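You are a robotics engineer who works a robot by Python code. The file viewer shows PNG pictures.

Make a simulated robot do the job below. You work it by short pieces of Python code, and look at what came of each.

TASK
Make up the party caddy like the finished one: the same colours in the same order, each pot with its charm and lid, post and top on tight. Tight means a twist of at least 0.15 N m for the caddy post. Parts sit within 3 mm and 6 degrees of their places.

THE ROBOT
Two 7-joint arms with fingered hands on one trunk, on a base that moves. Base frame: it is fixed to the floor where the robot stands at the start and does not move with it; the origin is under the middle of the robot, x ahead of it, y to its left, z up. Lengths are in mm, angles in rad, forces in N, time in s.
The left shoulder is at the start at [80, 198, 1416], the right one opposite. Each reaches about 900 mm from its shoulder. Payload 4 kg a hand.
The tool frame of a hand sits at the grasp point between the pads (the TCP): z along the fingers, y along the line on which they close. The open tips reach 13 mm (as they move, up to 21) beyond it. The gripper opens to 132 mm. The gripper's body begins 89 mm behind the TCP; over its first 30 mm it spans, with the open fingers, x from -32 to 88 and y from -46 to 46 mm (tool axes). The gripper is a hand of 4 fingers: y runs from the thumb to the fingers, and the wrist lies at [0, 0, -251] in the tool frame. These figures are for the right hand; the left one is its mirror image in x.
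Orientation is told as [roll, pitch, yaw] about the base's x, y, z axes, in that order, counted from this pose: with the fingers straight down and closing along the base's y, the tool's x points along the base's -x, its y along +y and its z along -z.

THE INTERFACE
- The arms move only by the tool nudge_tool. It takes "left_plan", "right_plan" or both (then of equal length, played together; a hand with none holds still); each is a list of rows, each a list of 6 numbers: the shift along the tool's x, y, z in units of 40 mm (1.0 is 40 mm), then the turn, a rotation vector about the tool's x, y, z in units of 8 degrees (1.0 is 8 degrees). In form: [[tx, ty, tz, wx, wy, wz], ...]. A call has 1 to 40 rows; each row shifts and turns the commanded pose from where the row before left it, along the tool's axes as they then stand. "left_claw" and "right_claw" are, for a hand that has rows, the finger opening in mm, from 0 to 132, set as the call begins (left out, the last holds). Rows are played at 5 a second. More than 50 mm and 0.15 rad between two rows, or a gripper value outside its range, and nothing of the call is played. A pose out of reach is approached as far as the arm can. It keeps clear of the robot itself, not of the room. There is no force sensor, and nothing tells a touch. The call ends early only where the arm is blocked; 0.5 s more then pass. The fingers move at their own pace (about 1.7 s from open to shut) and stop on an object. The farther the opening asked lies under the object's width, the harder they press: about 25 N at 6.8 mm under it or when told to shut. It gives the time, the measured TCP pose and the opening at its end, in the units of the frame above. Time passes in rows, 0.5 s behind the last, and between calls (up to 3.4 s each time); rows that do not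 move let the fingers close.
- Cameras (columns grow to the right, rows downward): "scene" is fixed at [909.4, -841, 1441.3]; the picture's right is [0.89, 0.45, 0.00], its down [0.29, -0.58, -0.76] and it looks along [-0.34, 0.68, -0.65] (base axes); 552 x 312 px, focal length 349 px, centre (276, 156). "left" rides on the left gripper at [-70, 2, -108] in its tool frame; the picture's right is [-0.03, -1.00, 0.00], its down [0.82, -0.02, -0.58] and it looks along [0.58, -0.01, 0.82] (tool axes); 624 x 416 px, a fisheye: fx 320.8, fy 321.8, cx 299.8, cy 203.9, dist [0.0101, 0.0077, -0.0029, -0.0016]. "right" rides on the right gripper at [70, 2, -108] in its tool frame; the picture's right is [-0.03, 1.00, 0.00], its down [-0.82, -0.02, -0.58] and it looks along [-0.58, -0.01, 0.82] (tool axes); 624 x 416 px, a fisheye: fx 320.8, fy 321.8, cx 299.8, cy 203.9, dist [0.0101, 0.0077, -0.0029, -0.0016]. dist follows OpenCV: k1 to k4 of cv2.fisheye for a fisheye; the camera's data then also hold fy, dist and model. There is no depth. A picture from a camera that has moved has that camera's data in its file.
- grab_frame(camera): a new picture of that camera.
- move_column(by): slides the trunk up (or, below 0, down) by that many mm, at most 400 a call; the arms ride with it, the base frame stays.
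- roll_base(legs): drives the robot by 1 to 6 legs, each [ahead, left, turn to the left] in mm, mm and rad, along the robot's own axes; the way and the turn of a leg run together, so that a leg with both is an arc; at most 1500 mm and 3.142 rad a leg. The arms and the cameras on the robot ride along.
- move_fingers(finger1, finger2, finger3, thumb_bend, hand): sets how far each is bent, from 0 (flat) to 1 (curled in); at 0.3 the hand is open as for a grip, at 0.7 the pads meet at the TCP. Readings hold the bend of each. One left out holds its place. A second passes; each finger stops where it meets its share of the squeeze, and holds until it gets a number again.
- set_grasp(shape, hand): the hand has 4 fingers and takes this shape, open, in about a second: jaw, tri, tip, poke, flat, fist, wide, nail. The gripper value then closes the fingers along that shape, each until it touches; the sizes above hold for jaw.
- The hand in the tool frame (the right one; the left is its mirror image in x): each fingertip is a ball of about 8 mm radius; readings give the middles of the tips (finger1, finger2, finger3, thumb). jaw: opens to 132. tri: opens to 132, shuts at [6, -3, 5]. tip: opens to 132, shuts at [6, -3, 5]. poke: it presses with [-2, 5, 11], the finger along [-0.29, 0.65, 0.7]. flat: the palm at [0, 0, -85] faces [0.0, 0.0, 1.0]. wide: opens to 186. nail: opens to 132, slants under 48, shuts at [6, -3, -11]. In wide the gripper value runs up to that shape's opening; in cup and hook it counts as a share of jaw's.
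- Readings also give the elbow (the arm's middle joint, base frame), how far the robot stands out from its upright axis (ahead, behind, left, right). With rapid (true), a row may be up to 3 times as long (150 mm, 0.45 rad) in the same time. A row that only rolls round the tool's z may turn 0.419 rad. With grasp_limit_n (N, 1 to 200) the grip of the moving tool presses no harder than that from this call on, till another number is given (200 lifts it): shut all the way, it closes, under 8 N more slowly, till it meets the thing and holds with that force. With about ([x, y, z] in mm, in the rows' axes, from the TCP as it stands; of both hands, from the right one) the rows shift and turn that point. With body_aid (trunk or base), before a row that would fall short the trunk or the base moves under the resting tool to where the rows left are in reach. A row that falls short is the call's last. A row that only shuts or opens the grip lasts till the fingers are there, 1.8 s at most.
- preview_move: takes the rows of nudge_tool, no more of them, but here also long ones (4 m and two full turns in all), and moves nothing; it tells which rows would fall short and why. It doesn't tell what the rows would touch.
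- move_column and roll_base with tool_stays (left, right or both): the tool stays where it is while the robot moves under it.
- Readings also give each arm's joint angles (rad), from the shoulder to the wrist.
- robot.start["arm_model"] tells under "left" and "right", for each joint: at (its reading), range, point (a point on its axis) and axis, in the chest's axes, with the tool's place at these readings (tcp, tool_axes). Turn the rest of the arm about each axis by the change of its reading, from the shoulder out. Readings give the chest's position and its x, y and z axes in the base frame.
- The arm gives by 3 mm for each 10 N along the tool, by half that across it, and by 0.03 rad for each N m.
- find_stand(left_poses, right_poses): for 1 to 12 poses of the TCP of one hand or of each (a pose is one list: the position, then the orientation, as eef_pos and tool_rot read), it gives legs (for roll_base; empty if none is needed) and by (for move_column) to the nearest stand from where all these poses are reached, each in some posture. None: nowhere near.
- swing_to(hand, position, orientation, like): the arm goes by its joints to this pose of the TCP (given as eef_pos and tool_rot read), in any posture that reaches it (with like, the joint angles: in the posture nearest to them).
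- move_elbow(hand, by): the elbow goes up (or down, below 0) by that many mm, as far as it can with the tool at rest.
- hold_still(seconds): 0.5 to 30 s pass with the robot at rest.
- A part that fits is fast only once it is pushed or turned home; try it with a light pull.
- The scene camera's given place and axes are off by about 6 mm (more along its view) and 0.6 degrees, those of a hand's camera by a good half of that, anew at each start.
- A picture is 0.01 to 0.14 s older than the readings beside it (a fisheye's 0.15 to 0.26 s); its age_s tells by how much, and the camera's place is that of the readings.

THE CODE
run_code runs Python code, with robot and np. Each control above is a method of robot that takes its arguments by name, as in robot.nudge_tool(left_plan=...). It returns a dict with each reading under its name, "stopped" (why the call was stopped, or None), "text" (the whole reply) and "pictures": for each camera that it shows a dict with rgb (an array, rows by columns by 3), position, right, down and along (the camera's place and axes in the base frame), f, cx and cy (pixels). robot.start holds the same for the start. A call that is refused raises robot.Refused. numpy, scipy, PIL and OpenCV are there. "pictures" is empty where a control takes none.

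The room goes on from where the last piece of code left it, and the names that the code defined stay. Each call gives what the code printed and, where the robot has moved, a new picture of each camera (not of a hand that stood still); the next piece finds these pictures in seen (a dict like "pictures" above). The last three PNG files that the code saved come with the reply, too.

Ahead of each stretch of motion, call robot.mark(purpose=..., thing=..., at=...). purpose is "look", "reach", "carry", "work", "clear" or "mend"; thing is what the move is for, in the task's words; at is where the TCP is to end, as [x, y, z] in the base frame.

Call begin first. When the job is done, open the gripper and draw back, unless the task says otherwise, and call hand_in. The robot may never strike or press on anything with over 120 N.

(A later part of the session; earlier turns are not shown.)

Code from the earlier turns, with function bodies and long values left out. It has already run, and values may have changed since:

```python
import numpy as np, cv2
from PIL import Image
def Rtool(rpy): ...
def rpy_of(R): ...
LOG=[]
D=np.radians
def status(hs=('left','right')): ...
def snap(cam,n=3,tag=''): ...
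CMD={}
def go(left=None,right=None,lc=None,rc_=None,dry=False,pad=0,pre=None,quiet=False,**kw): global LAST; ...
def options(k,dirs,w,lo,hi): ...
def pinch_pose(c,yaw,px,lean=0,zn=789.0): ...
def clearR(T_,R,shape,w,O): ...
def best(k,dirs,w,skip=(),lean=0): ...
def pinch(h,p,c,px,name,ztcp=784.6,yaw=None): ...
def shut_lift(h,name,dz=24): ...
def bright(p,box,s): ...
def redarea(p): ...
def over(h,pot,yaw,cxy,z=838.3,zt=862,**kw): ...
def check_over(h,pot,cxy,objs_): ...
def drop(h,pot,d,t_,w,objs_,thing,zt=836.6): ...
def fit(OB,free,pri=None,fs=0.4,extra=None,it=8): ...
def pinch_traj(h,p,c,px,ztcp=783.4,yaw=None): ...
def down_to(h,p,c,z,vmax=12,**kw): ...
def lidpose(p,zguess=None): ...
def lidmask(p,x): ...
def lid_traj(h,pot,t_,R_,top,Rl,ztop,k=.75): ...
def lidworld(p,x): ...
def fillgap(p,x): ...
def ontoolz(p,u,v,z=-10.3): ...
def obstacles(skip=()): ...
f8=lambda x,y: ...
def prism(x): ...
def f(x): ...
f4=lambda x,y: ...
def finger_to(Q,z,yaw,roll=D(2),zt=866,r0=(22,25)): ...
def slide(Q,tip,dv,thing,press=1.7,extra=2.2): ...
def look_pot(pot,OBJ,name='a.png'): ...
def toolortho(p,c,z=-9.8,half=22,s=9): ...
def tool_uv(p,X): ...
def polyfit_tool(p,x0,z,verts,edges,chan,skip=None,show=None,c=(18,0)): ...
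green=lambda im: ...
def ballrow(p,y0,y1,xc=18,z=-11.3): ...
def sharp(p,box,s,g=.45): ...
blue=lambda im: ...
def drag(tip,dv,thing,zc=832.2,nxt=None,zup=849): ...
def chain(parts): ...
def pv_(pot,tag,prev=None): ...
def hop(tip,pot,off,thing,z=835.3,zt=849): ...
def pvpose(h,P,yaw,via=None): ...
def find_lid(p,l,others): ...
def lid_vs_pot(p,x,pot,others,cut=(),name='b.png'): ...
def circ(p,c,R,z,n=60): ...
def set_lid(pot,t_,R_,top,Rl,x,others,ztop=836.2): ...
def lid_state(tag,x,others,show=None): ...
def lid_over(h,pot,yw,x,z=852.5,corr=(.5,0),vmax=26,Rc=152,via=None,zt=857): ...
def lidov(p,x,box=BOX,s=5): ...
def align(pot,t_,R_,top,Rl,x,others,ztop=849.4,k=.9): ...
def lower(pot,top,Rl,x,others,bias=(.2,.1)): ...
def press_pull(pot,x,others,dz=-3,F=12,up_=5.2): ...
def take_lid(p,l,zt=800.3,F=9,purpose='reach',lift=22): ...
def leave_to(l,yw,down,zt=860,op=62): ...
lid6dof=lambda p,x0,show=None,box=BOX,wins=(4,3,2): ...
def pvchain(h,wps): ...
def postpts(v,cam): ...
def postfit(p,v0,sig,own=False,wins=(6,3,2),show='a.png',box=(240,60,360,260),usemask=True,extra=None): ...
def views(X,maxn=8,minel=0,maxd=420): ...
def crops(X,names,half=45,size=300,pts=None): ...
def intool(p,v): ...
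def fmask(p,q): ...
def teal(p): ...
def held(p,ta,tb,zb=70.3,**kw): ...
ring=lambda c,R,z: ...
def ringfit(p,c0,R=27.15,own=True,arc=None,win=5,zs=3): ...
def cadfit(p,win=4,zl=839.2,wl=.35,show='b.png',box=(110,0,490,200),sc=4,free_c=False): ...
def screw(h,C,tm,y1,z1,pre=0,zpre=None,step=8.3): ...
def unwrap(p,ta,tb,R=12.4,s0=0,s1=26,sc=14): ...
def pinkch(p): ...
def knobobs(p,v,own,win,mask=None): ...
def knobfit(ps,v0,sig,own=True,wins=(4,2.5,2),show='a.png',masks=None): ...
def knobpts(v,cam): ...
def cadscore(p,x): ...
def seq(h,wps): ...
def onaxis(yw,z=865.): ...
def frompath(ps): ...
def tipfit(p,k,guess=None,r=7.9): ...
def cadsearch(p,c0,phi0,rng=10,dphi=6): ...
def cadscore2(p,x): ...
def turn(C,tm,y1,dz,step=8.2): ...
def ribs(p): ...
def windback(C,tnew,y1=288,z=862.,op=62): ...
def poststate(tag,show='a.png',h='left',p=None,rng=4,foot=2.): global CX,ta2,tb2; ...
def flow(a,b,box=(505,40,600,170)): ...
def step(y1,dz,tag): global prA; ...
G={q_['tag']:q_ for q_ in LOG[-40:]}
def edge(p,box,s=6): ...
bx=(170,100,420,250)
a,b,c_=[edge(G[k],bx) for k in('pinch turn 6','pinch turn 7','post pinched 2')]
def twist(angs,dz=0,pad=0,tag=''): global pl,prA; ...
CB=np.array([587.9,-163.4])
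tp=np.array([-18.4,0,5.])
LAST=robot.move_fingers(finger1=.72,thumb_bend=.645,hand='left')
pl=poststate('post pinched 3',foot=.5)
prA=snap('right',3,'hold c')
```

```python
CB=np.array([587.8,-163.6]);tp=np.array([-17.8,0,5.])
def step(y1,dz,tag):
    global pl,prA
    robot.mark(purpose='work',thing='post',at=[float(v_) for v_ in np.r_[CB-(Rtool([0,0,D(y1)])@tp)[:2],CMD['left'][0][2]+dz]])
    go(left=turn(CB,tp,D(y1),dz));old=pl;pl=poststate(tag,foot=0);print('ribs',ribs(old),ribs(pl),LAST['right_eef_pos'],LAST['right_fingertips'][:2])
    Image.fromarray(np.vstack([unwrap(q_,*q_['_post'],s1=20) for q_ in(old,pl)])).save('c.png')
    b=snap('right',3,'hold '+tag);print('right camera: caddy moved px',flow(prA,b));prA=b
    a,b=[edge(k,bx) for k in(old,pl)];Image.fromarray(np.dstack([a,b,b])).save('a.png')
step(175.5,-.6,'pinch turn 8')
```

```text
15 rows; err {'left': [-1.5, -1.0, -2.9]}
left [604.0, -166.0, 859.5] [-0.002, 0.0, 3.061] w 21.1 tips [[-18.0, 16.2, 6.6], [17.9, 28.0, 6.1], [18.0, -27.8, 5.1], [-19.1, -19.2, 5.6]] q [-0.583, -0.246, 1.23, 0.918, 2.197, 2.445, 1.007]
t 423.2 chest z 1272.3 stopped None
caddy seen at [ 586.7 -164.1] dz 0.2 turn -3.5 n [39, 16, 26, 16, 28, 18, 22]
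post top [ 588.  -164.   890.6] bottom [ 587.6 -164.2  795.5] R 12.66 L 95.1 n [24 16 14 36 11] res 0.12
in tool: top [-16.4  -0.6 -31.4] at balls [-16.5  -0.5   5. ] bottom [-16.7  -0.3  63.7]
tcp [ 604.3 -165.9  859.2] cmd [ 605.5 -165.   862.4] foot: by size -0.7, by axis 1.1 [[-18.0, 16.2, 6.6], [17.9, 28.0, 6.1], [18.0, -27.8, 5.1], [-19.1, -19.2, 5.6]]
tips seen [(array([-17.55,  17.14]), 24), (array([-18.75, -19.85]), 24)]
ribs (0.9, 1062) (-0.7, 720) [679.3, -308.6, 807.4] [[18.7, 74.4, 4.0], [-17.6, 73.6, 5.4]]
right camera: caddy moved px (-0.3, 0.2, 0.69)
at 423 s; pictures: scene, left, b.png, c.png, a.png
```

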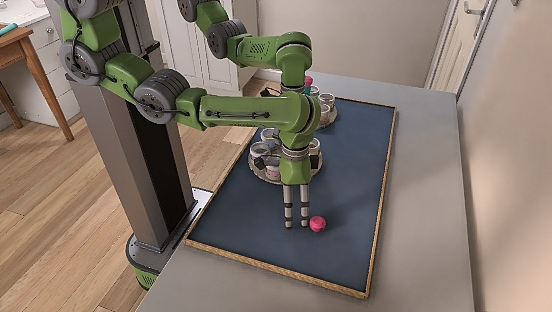

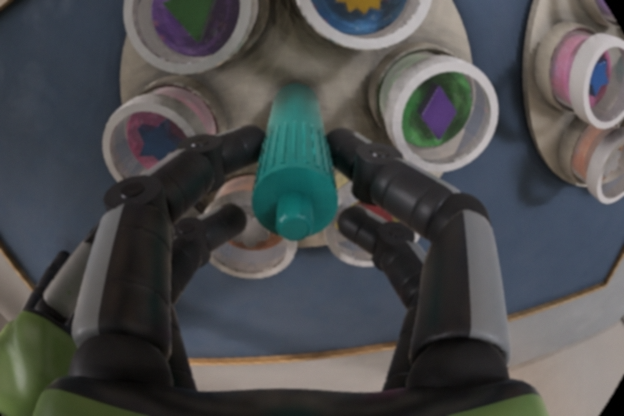

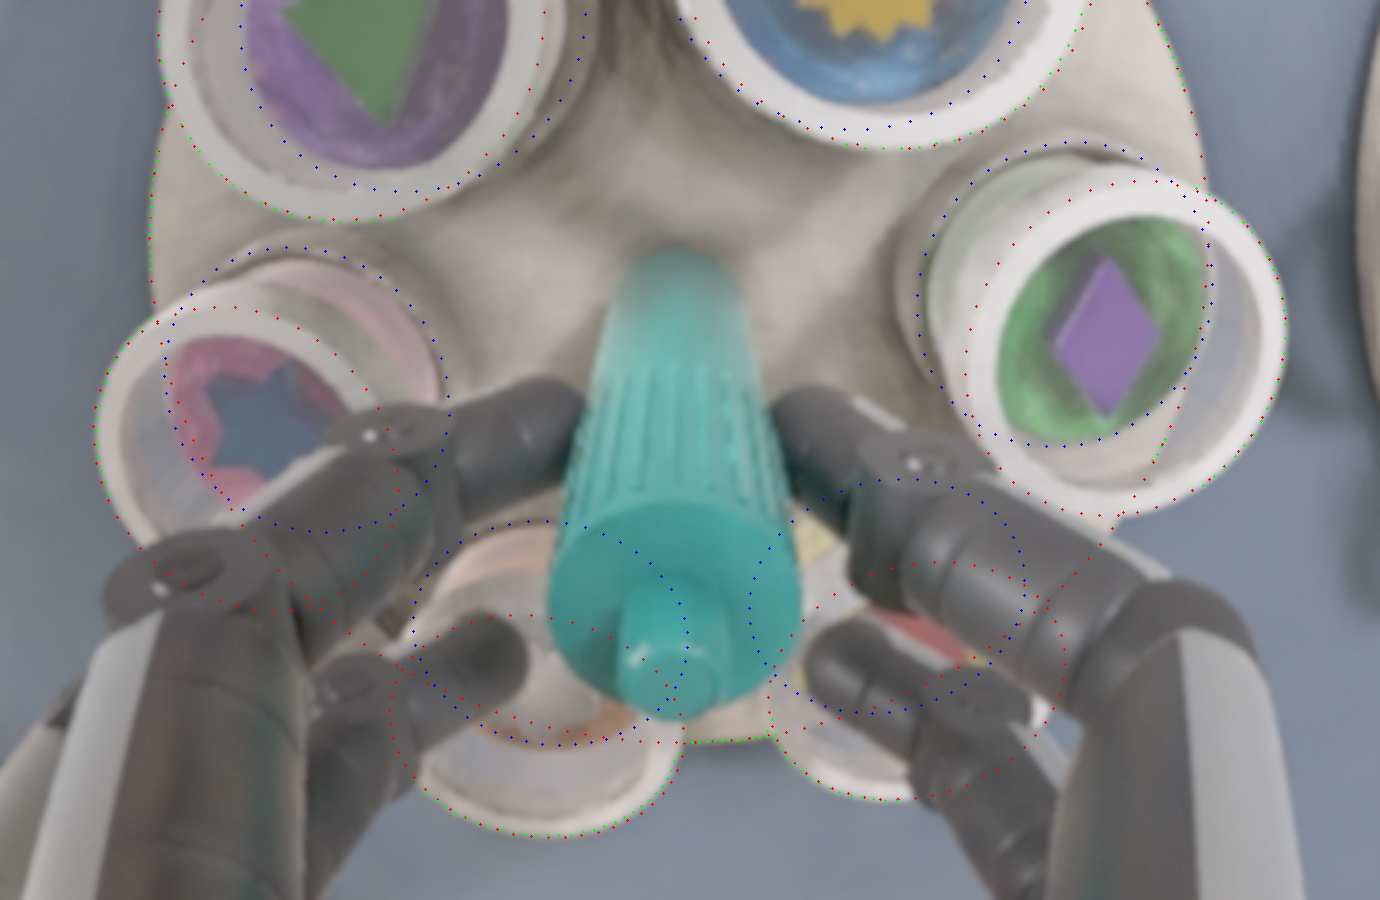

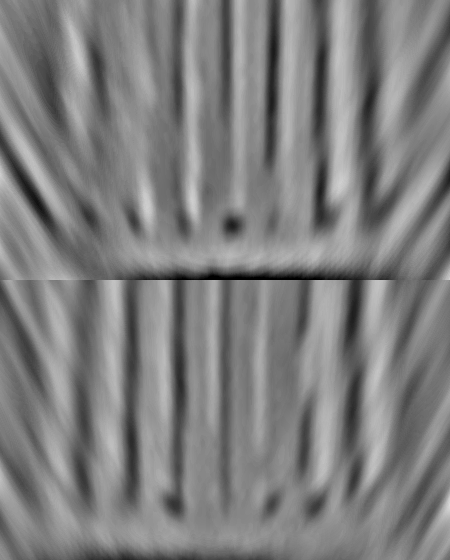

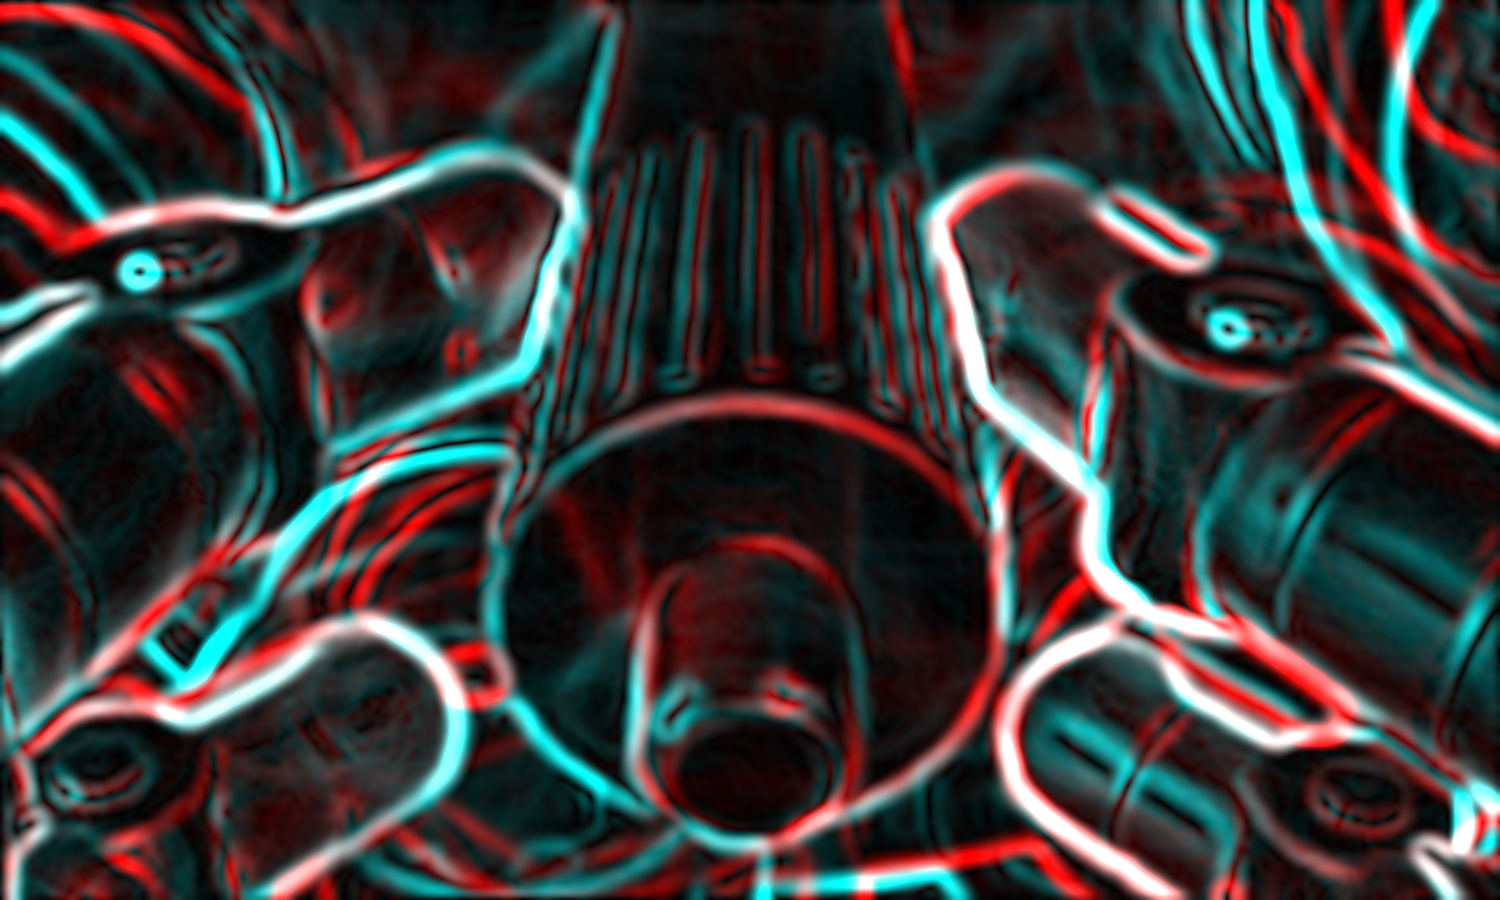

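```python
CB=np.array([587.6,-163.6]);tp=np.array([-17.4,-.3,5.])
step(63,-.6,'pinch turn 9')
```

```text
15 rows; err {'left': [1.1, -0.9, -2.5]}
left [580.5, -179.9, 859.3] [0.005, 0.001, 1.1] w 21.3 tips [[-17.1, 18.1, 6.8], [17.9, 28.0, 6.1], [18.0, -27.8, 5.1], [-19.1, -17.3, 5.0]] q [-0.639, -0.405, 1.506, 0.721, 2.3, 2.302, -0.796]
t 426.7 chest z 1268.3 stopped None
caddy seen at [ 588.1 -163.9] dz 0.5 turn -4.0 n [50, 32, 23, 23, 18, 20, 22]
post top [ 588.  -164.9  891.1] bottom [ 587.6 -164.5  796. ] R 12.66 L 95.1 n [14 10 15 36 12] res 0.21
in tool: top [-16.7   0.5 -31.3] at balls [-16.8   0.5   5. ] bottom [-17.    0.5  63.8]
tcp [ 580.7 -180.   859.8] cmd [ 579.4 -179.   861.8] foot: by size -0.5, by axis 0.9 [[-17.1, 18.1, 6.8], [17.9, 28.0, 6.1], [18.0, -27.8, 5.1], [-19.1, -17.3, 5.0]]
tips seen [(array([-18.14,  18.56]), 28), (array([-18.51, -18.46]), 27)]
ribs (-0.7, 720) (-2.4, 1164) [679.2, -308.4, 807.3] [[18.7, 74.4, 4.0], [-18.9, 73.4, 5.0]]
right camera: caddy moved px (0.2, 0.8, 0.75)
at 427 s; pictures: scene, left, b.png, c.png, a.png
```

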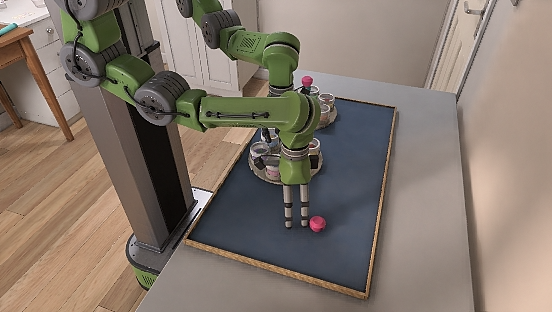

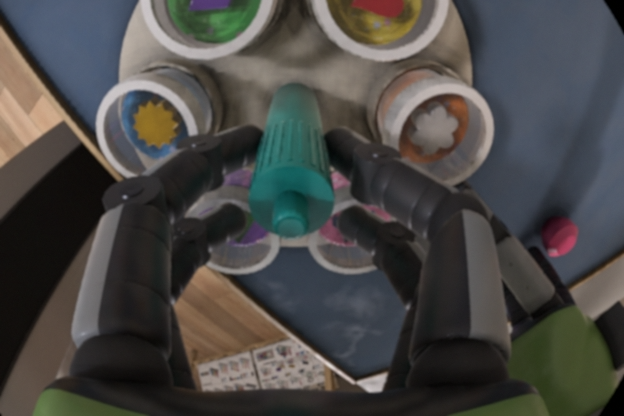

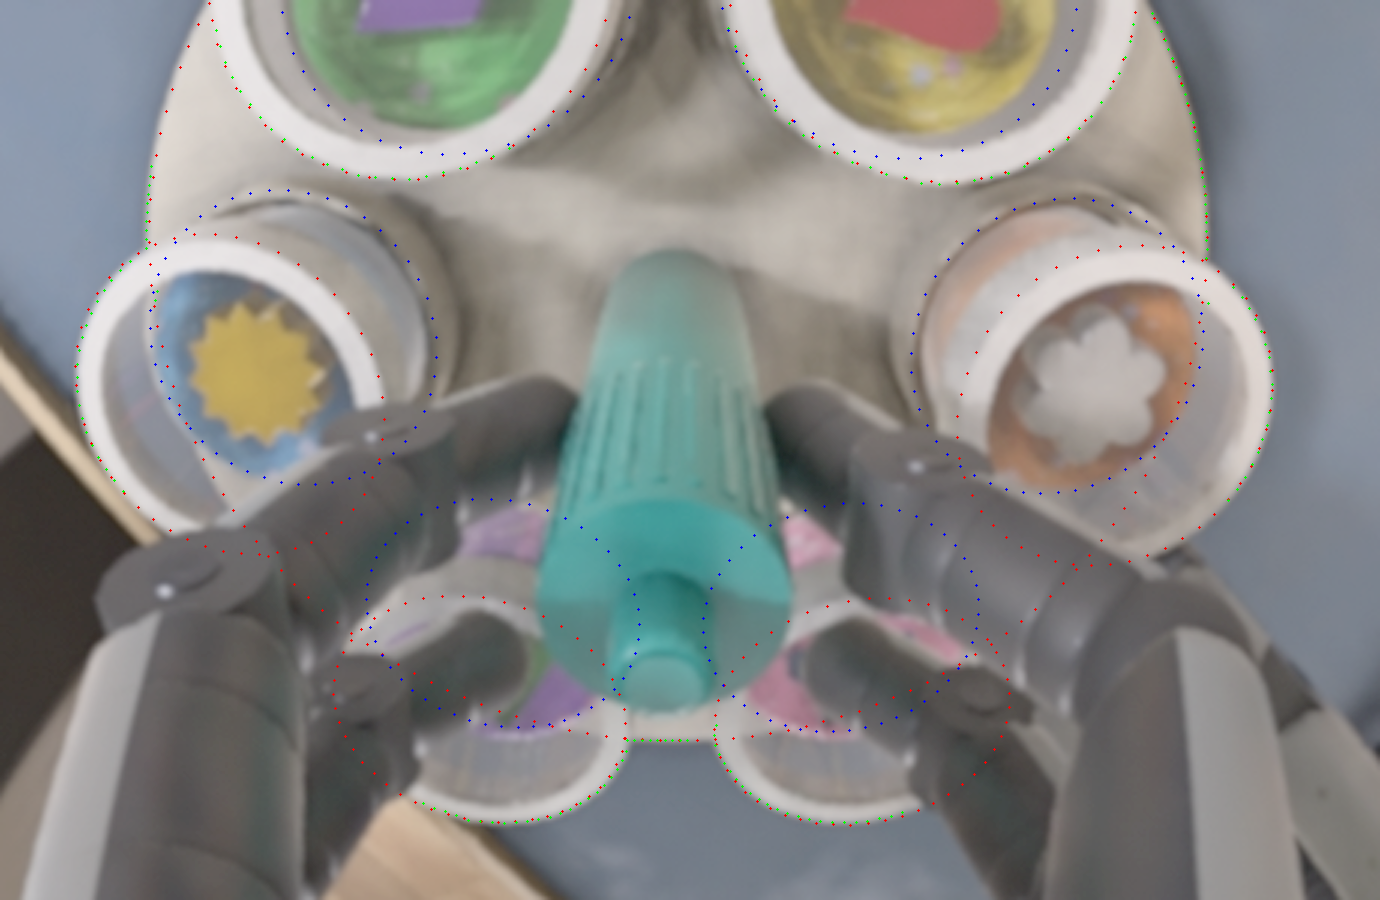

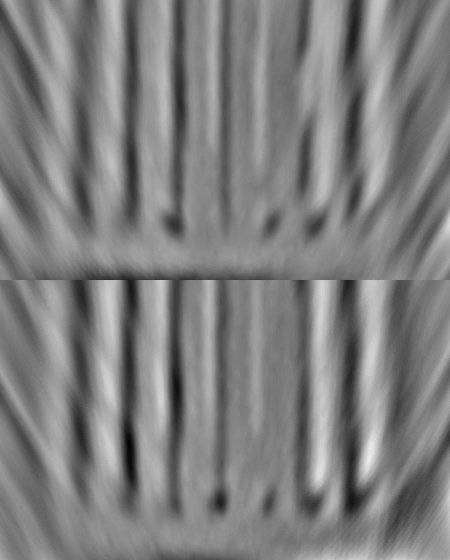

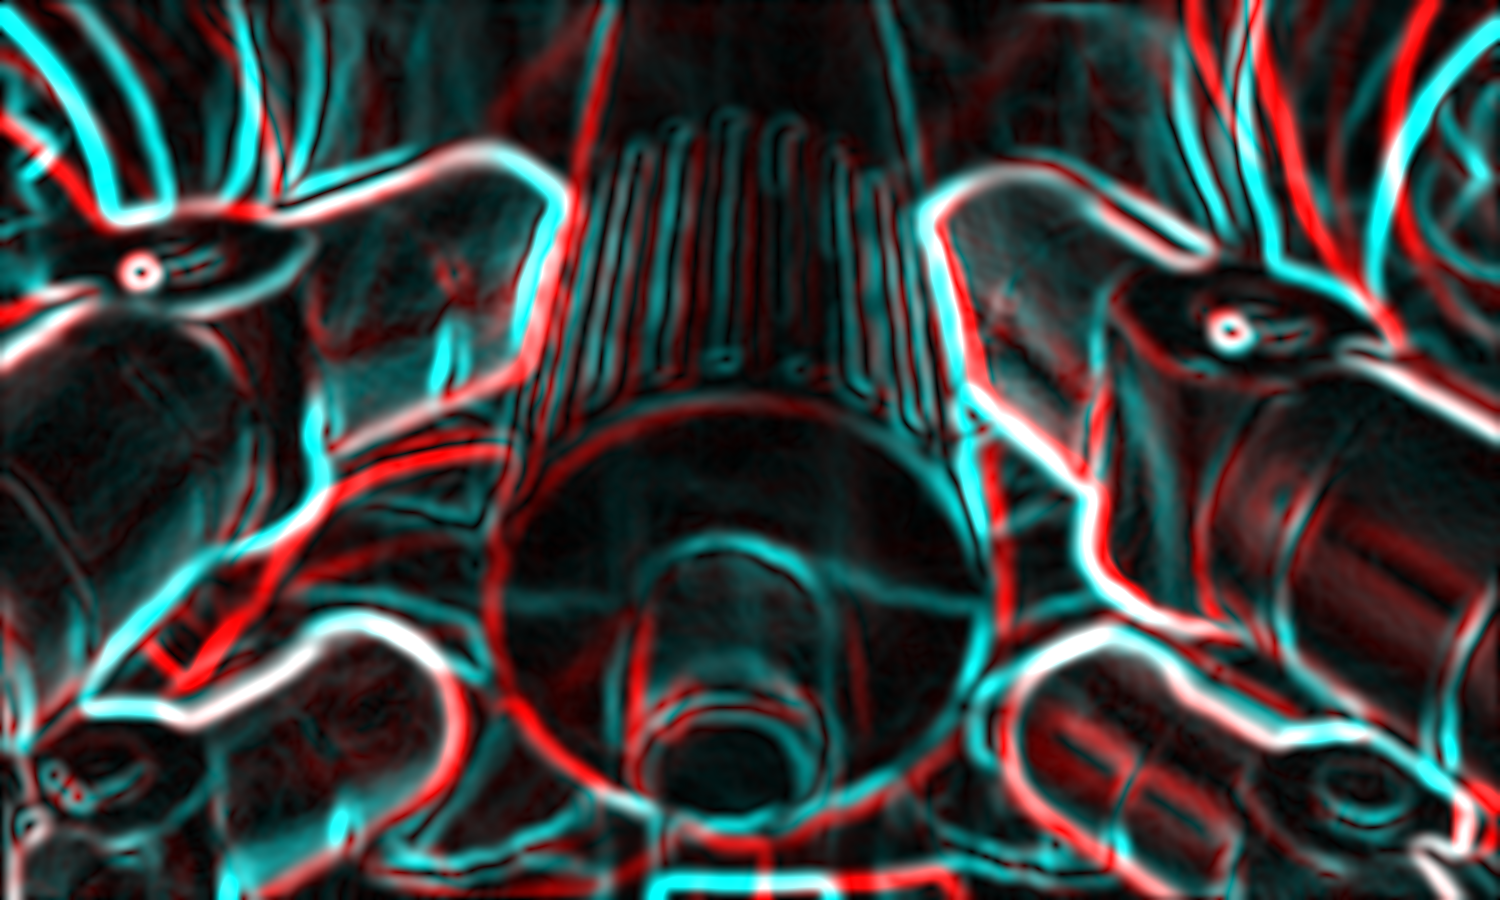

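```python
CB=np.array([587.8,-163.7]);tp=np.array([-17.4,.3,5.])
step(-49.5,-.6,'pinch turn 10')
```

```text
15 rows; err {'left': [-0.9, -0.8, -1.5]}
left [575.4, -151.5, 859.7] [0.002, 0.002, -0.87] w 21.3 tips [[-18.7, 19.0, 6.5], [17.9, 28.0, 6.1], [18.0, -27.8, 5.1], [-18.6, -16.7, 5.4]] q [-0.581, -0.546, 1.681, 0.632, 2.36, 2.204, -2.761]
t 430.2 chest z 1268.3 stopped None
caddy seen at [ 588.  -164.3] dz 0.5 turn -3.8 n [40, 21, 19, 20, 20, 26, 16]
post top [ 586.4 -162.9  890.5] bottom [ 587.2 -163.4  795.4] R 12.66 L 95.1 n [14 15  9 36 14] res 0.23
in tool: top [-15.9   0.8 -31.2] at balls [-16.3   0.8   5. ] bottom [-17.    0.8  63.9]
tcp [ 575.6 -151.2  859.4] cmd [ 576.3 -150.7  861.2] foot: by size -1.1, by axis 1.8 [[-18.7, 19.0, 6.5], [17.9, 28.0, 6.1], [18.0, -27.8, 5.1], [-18.6, -16.7, 5.4]]
tips seen [(array([-18.6 ,  19.52]), 20), (array([-18.18, -17.87]), 28)]
ribs (-2.4, 1164) (-6.2, 1136) [679.3, -308.4, 807.4] [[18.7, 74.4, 4.0], [-18.9, 73.4, 5.0]]
right camera: caddy moved px (-0.5, 0.4, 0.9)
at 430 s; pictures: scene, left, b.png, c.png, a.png
```

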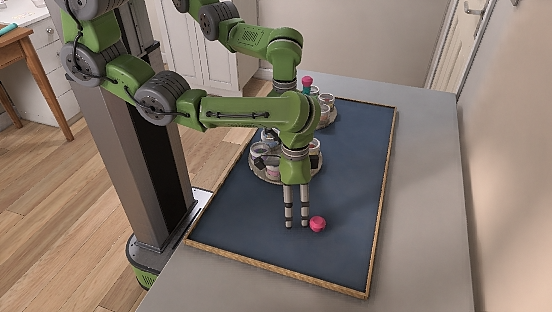

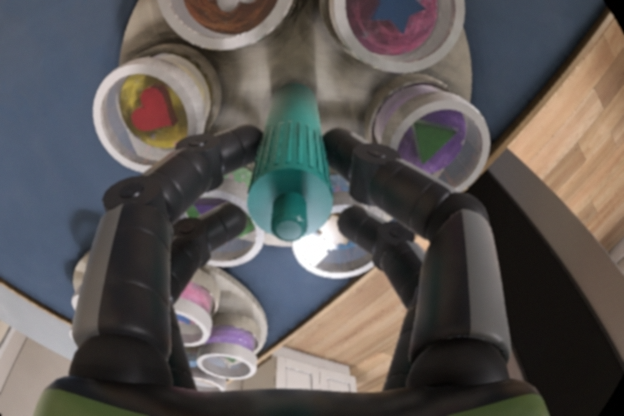

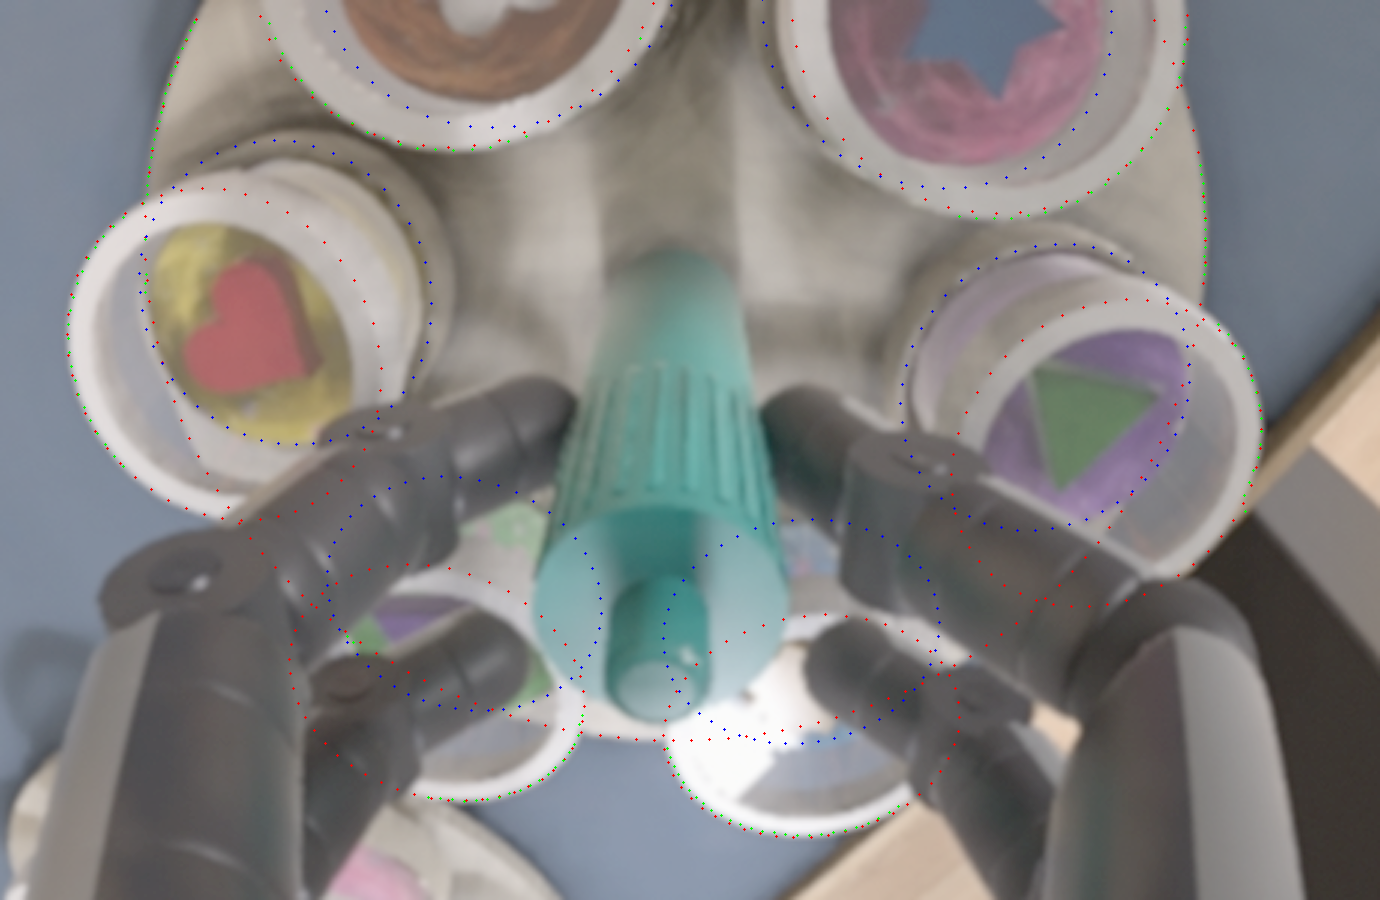

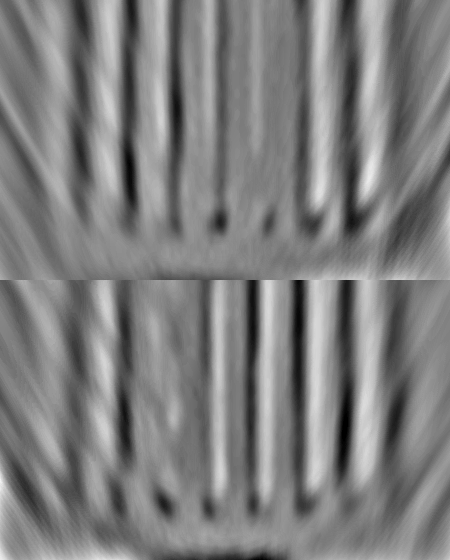

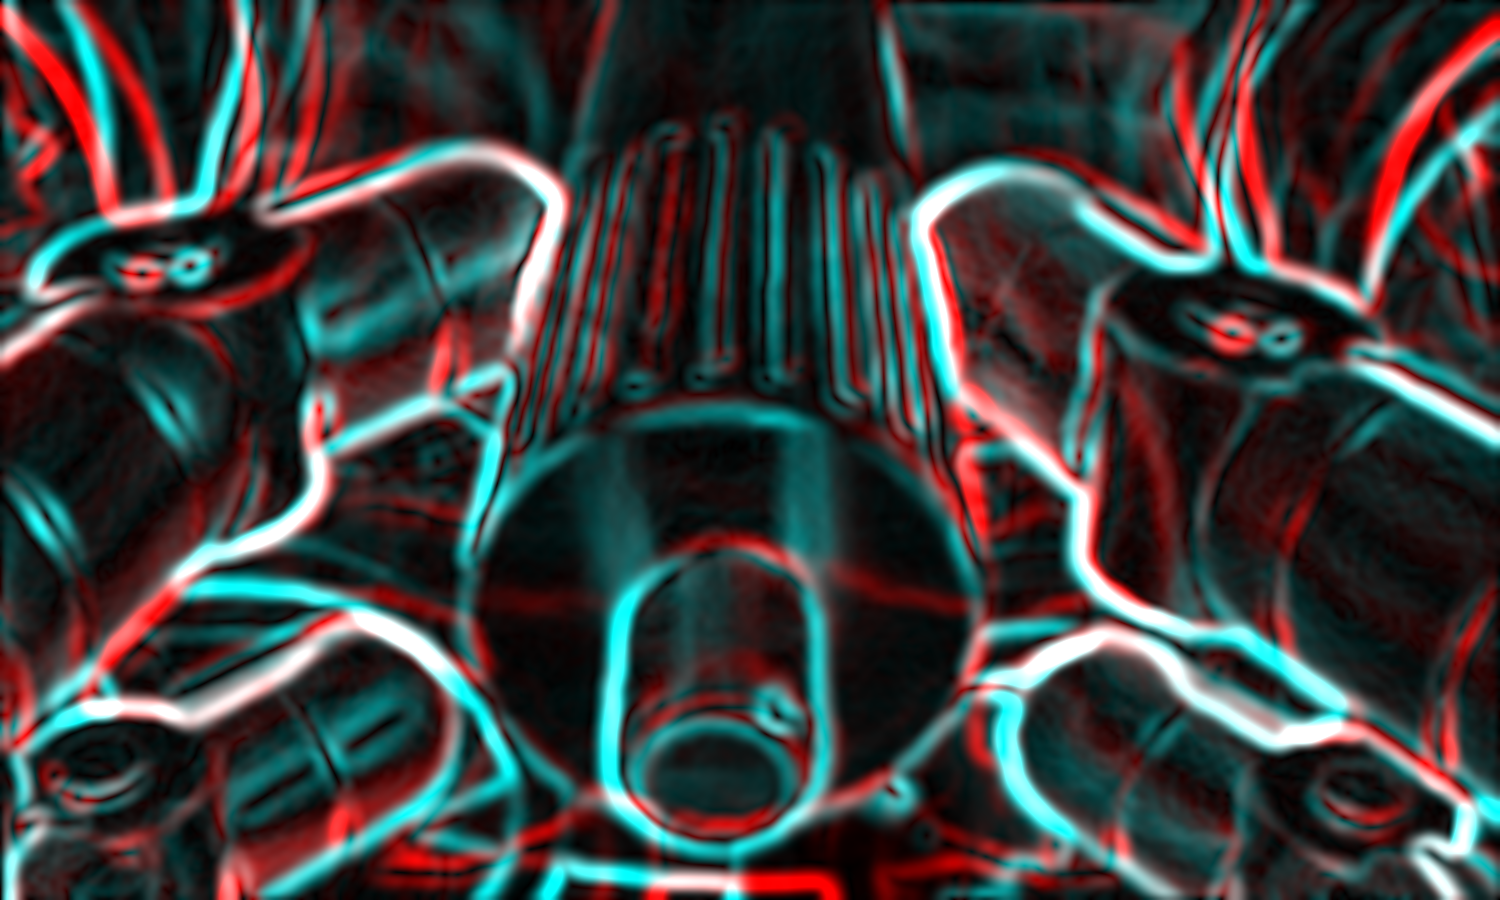

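```python
CB=np.array([587.8,-163.5]);tp=np.array([-18.6,0,5.])
windback(CB,tp,z=863.,op=40)
LAST=robot.move_fingers(finger1=.72,thumb_bend=.645,hand='left');status(['left']);print(LAST['left_bend'])
pl=poststate('post pinched 4',foot=-.5);print(ribs(pl));prA=snap('right',3,'hold d')
m_=pl['_post'][0]*.62+pl['_post'][1]*.38;tp=np.array([m_[0]-.9,m_[1],5.]);print(tp)
step(175.5,-.6,'pinch turn 11')
```

```text
24 rows; err {'left': [-0.3, -1.1, -1.8]}
left [581.8, -146.9, 861.2] [-0.002, 0.002, -1.257] w 41.1 tips [[-18.0, 29.2, 6.3], [17.9, 28.0, 6.1], [18.0, -27.8, 5.1], [-19.0, -27.6, 4.8]] q [-0.562, -0.257, 1.04, 1.248, 1.936, 2.763, 2.688]
t 435.4 chest z 1266.0 stopped None
left [582.0, -147.1, 861.5] [-0.004, 0.002, -1.257] w 20.5 tips [[-18.1, 17.1, 5.1], [17.9, 28.0, 6.1], [18.0, -27.8, 5.1], [-18.0, -18.0, 6.2]] q [-0.562, -0.257, 1.042, 1.246, 1.934, 2.765, 2.686]
t 436.7 chest z 1266.0 stopped None
[0.64, 0.58, 0.58, 0.65]
caddy seen at [ 587.8 -164.2] dz 0.6 turn -3.6 n [46, 8, 32, 12, 31, 5, 35]
post top [ 587.2 -162.4  890.4] bottom [ 587.4 -162.9  795.3] R 12.66 L 95.1 n [16 15  3 37 13] res 0.15
in tool: top [-16.3  -0.5 -28.2] at balls [-16.6  -0.3   5. ] bottom [-17.1  -0.1  66.9]
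tcp [ 582.5 -146.8  862.2] cmd [ 582.1 -145.8  863. ] foot: by size -1.3, by axis 1.4 [[-18.1, 17.1, 5.1], [17.9, 28.0, 6.1], [18.0, -27.8, 5.1], [-18.0, -18.0, 6.2]]
tips seen [(array([-19.04,  18.31]), 29), (array([-17.56, -18.66]), 26)]
(2.3, 685)
[-17.49159517  -0.31627043   5.        ]
15 rows; err {'left': [-0.5, -0.9, -0.6]}
left [604.7, -166.1, 861.8] [-0.006, -0.001, 3.059] w 20.9 tips [[-17.6, 16.7, 5.4], [17.9, 28.0, 6.1], [18.0, -27.8, 5.1], [-19.4, -18.6, 4.7]] q [-0.585, -0.255, 1.272, 0.878, 2.201, 2.436, 1.009]
t 440.1 chest z 1269.5 stopped None
caddy seen at [ 586.8 -163.5] dz 0.8 turn -5.4 n [39, 15, 25, 17, 26, 18, 21]
post top [ 588.4 -163.4  890.1] bottom [ 587.8 -163.6  795. ] R 12.66 L 95.1 n [24 16 15 40 14] res 0.17
in tool: top [-16.4  -1.2 -28.4] at balls [-16.5  -1.    5. ] bottom [-16.8  -0.5  66.7]
tcp [ 604.6 -165.9  861.6] cmd [ 605.2 -165.2  862.4] foot: by size -1.8, by axis 0.4 [[-17.6, 16.7, 5.4], [17.9, 28.0, 6.1], [18.0, -27.8, 5.1], [-19.4, -18.6, 4.7]]
tips seen [(array([-18.72,  18.31]), 25), (array([-19.63, -20.41]), 18)]
ribs (2.3, 685) (1.4, 469) [679.2, -308.4, 807.1] [[18.2, 74.0, 4.9], [-17.9, 74.1, 5.1]]
right camera: caddy moved px (0.5, 0.0, 0.69)
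at 440 s; pictures: scene, left, b.png, c.png, a.png
```

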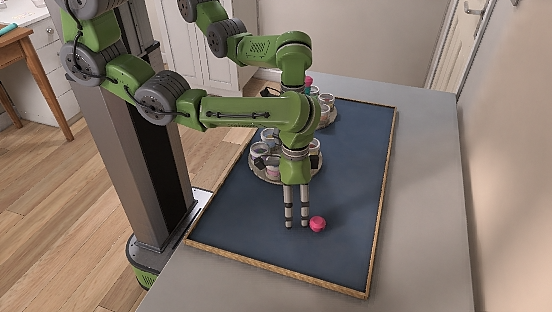

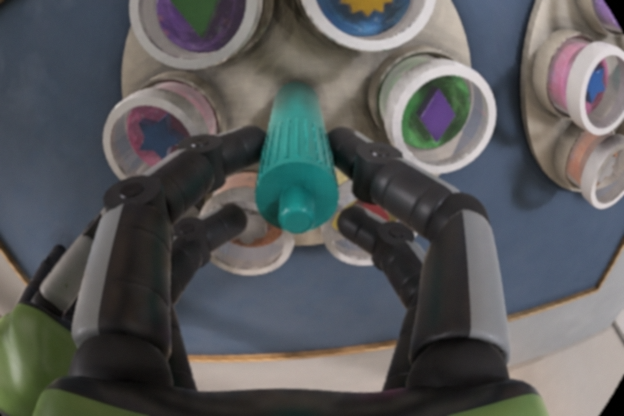

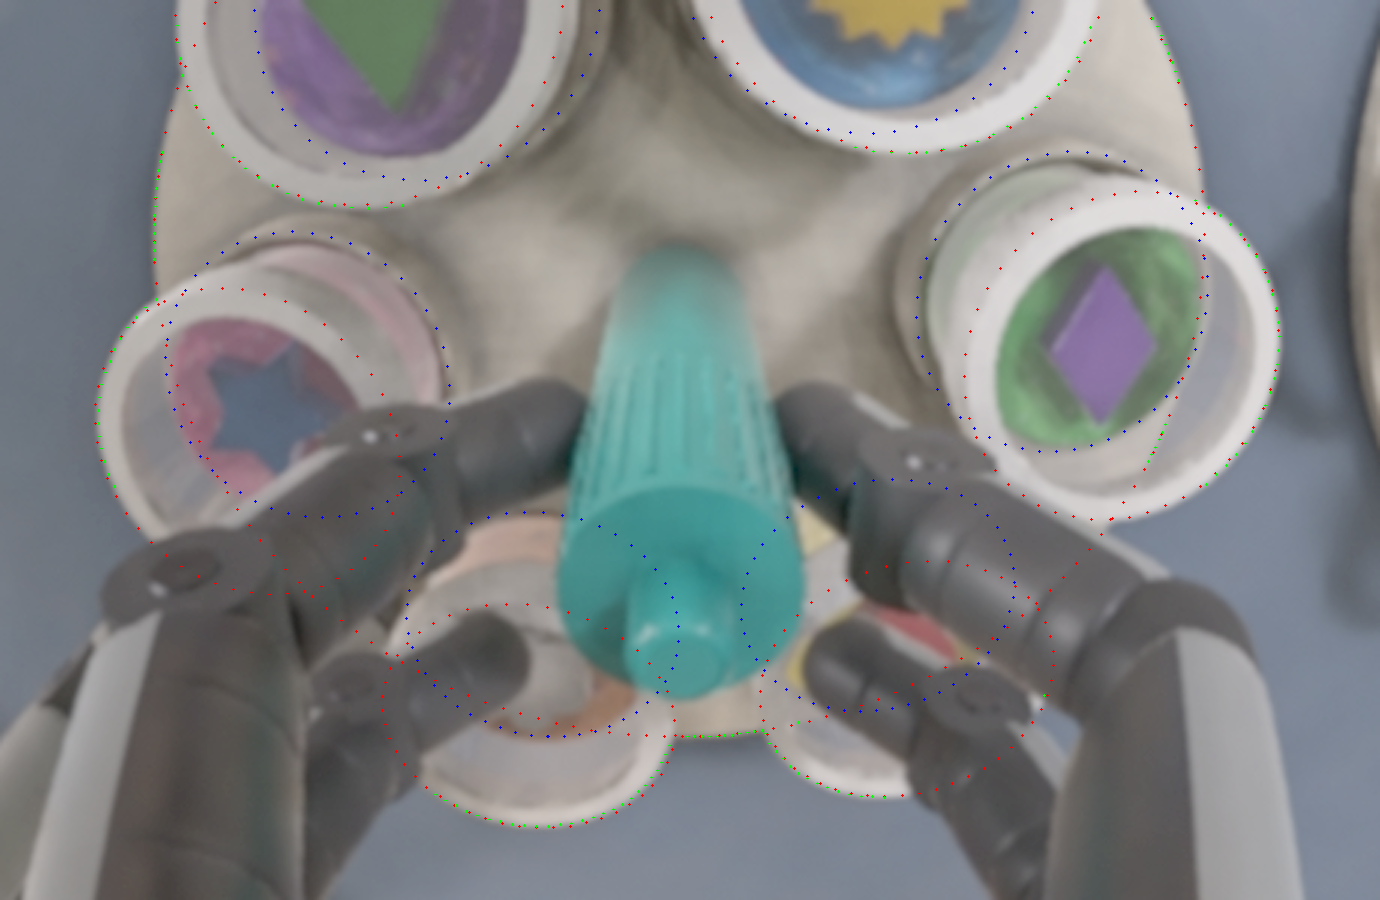

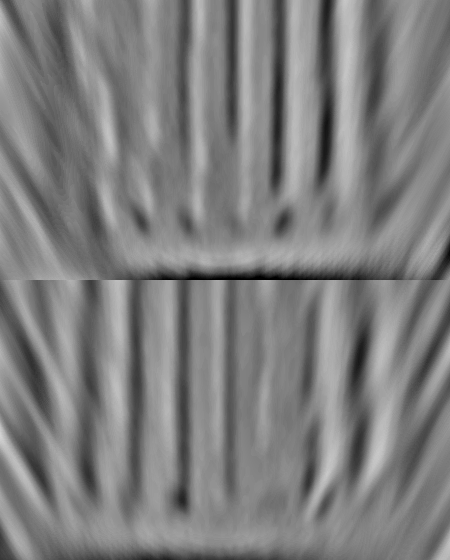

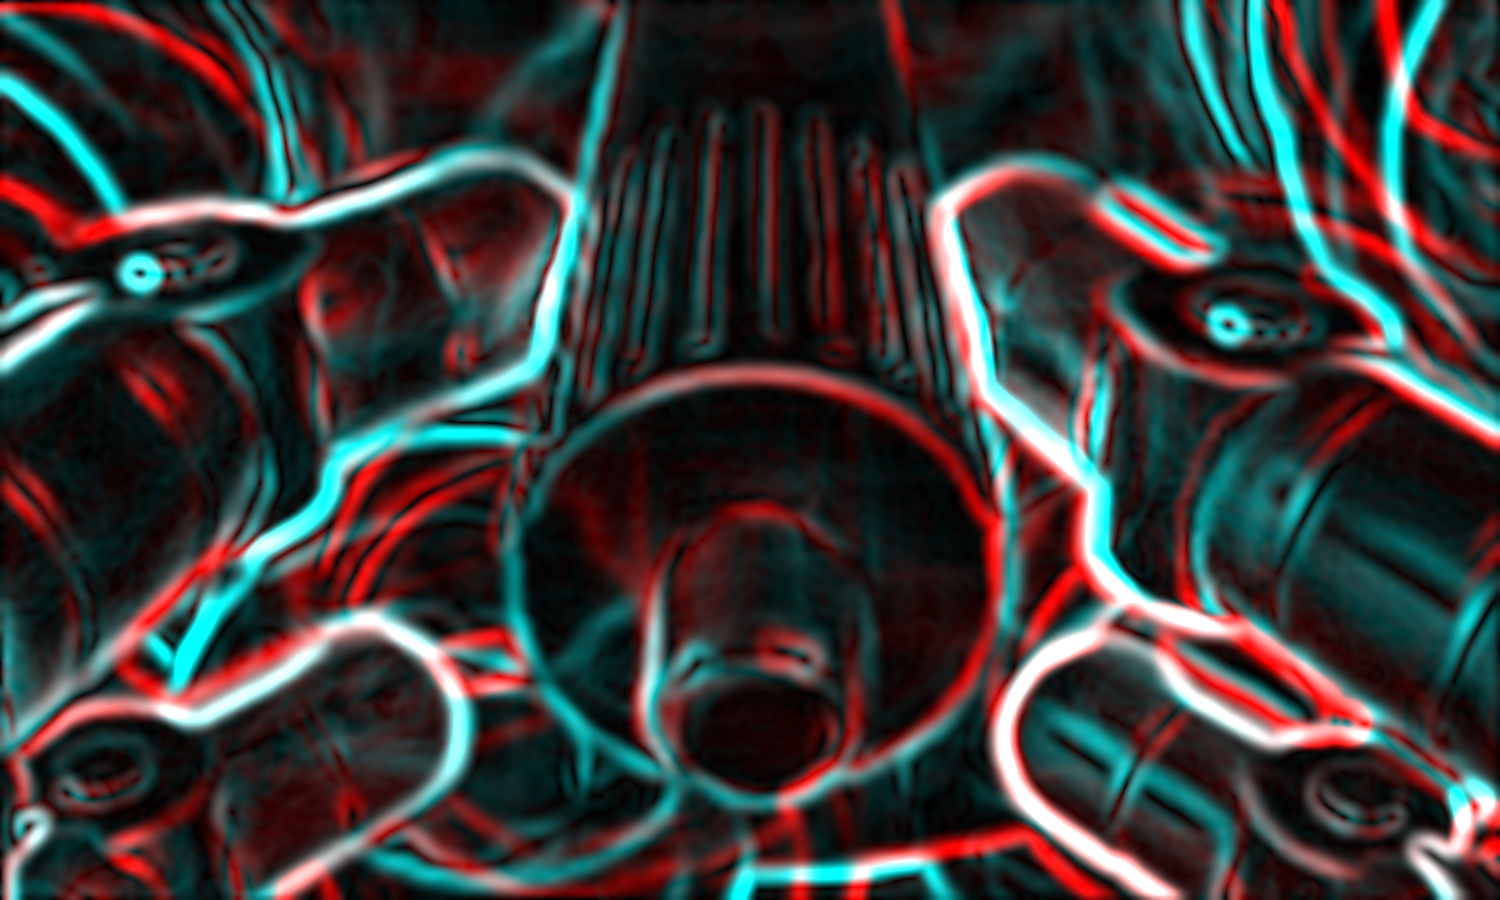

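```python
CB=np.array([587.7,-163.5]);tp=np.array([-17.4,-.6,5.])
step(93,-.5,'pinch turn 12')
```

```text
12 rows; err {'left': [-1.3, -1.9, -0.7]}
left [586.7, -182.8, 861.2] [0.002, -0.001, 1.618] w 21.3 tips [[-17.6, 16.7, 5.4], [17.9, 28.0, 6.1], [18.0, -27.8, 5.1], [-20.4, -18.7, 4.9]] q [-0.635, -0.368, 1.496, 0.682, 2.313, 2.281, -0.271]
t 442.9 chest z 1272.6 stopped None
caddy seen at [ 586.1 -164.9] dz 0.6 turn -4.0 n [31, 42, 23, 39, 38]
post top [ 586.2 -165.8  889.9] bottom [ 585.9 -165.5  794.8] R 12.66 L 95.1 n [17 11 15 37 12] res 0.17
in tool: top [-16.8  -0.3 -28.1] at balls [-16.9  -0.3   5. ] bottom [-17.   -0.2  67. ]
tcp [ 586.6 -182.5  861.8] cmd [ 588.  -180.9  861.9] foot: by size -1.7, by axis -0.4 [[-17.6, 16.7, 5.4], [17.9, 28.0, 6.1], [18.0, -27.8, 5.1], [-20.4, -18.7, 4.9]]
tips seen [(array([-17.62,  16.82]), 23), (array([-19.67, -19.13]), 23)]
ribs (1.4, 469) (4.3, 1103) [679.3, -308.4, 807.4] [[18.3, 74.4, 6.2], [-17.9, 74.1, 5.1]]
right camera: caddy moved px (-1.3, 0.2, 0.95)
at 443 s; pictures: scene, left, b.png, c.png, a.png
```

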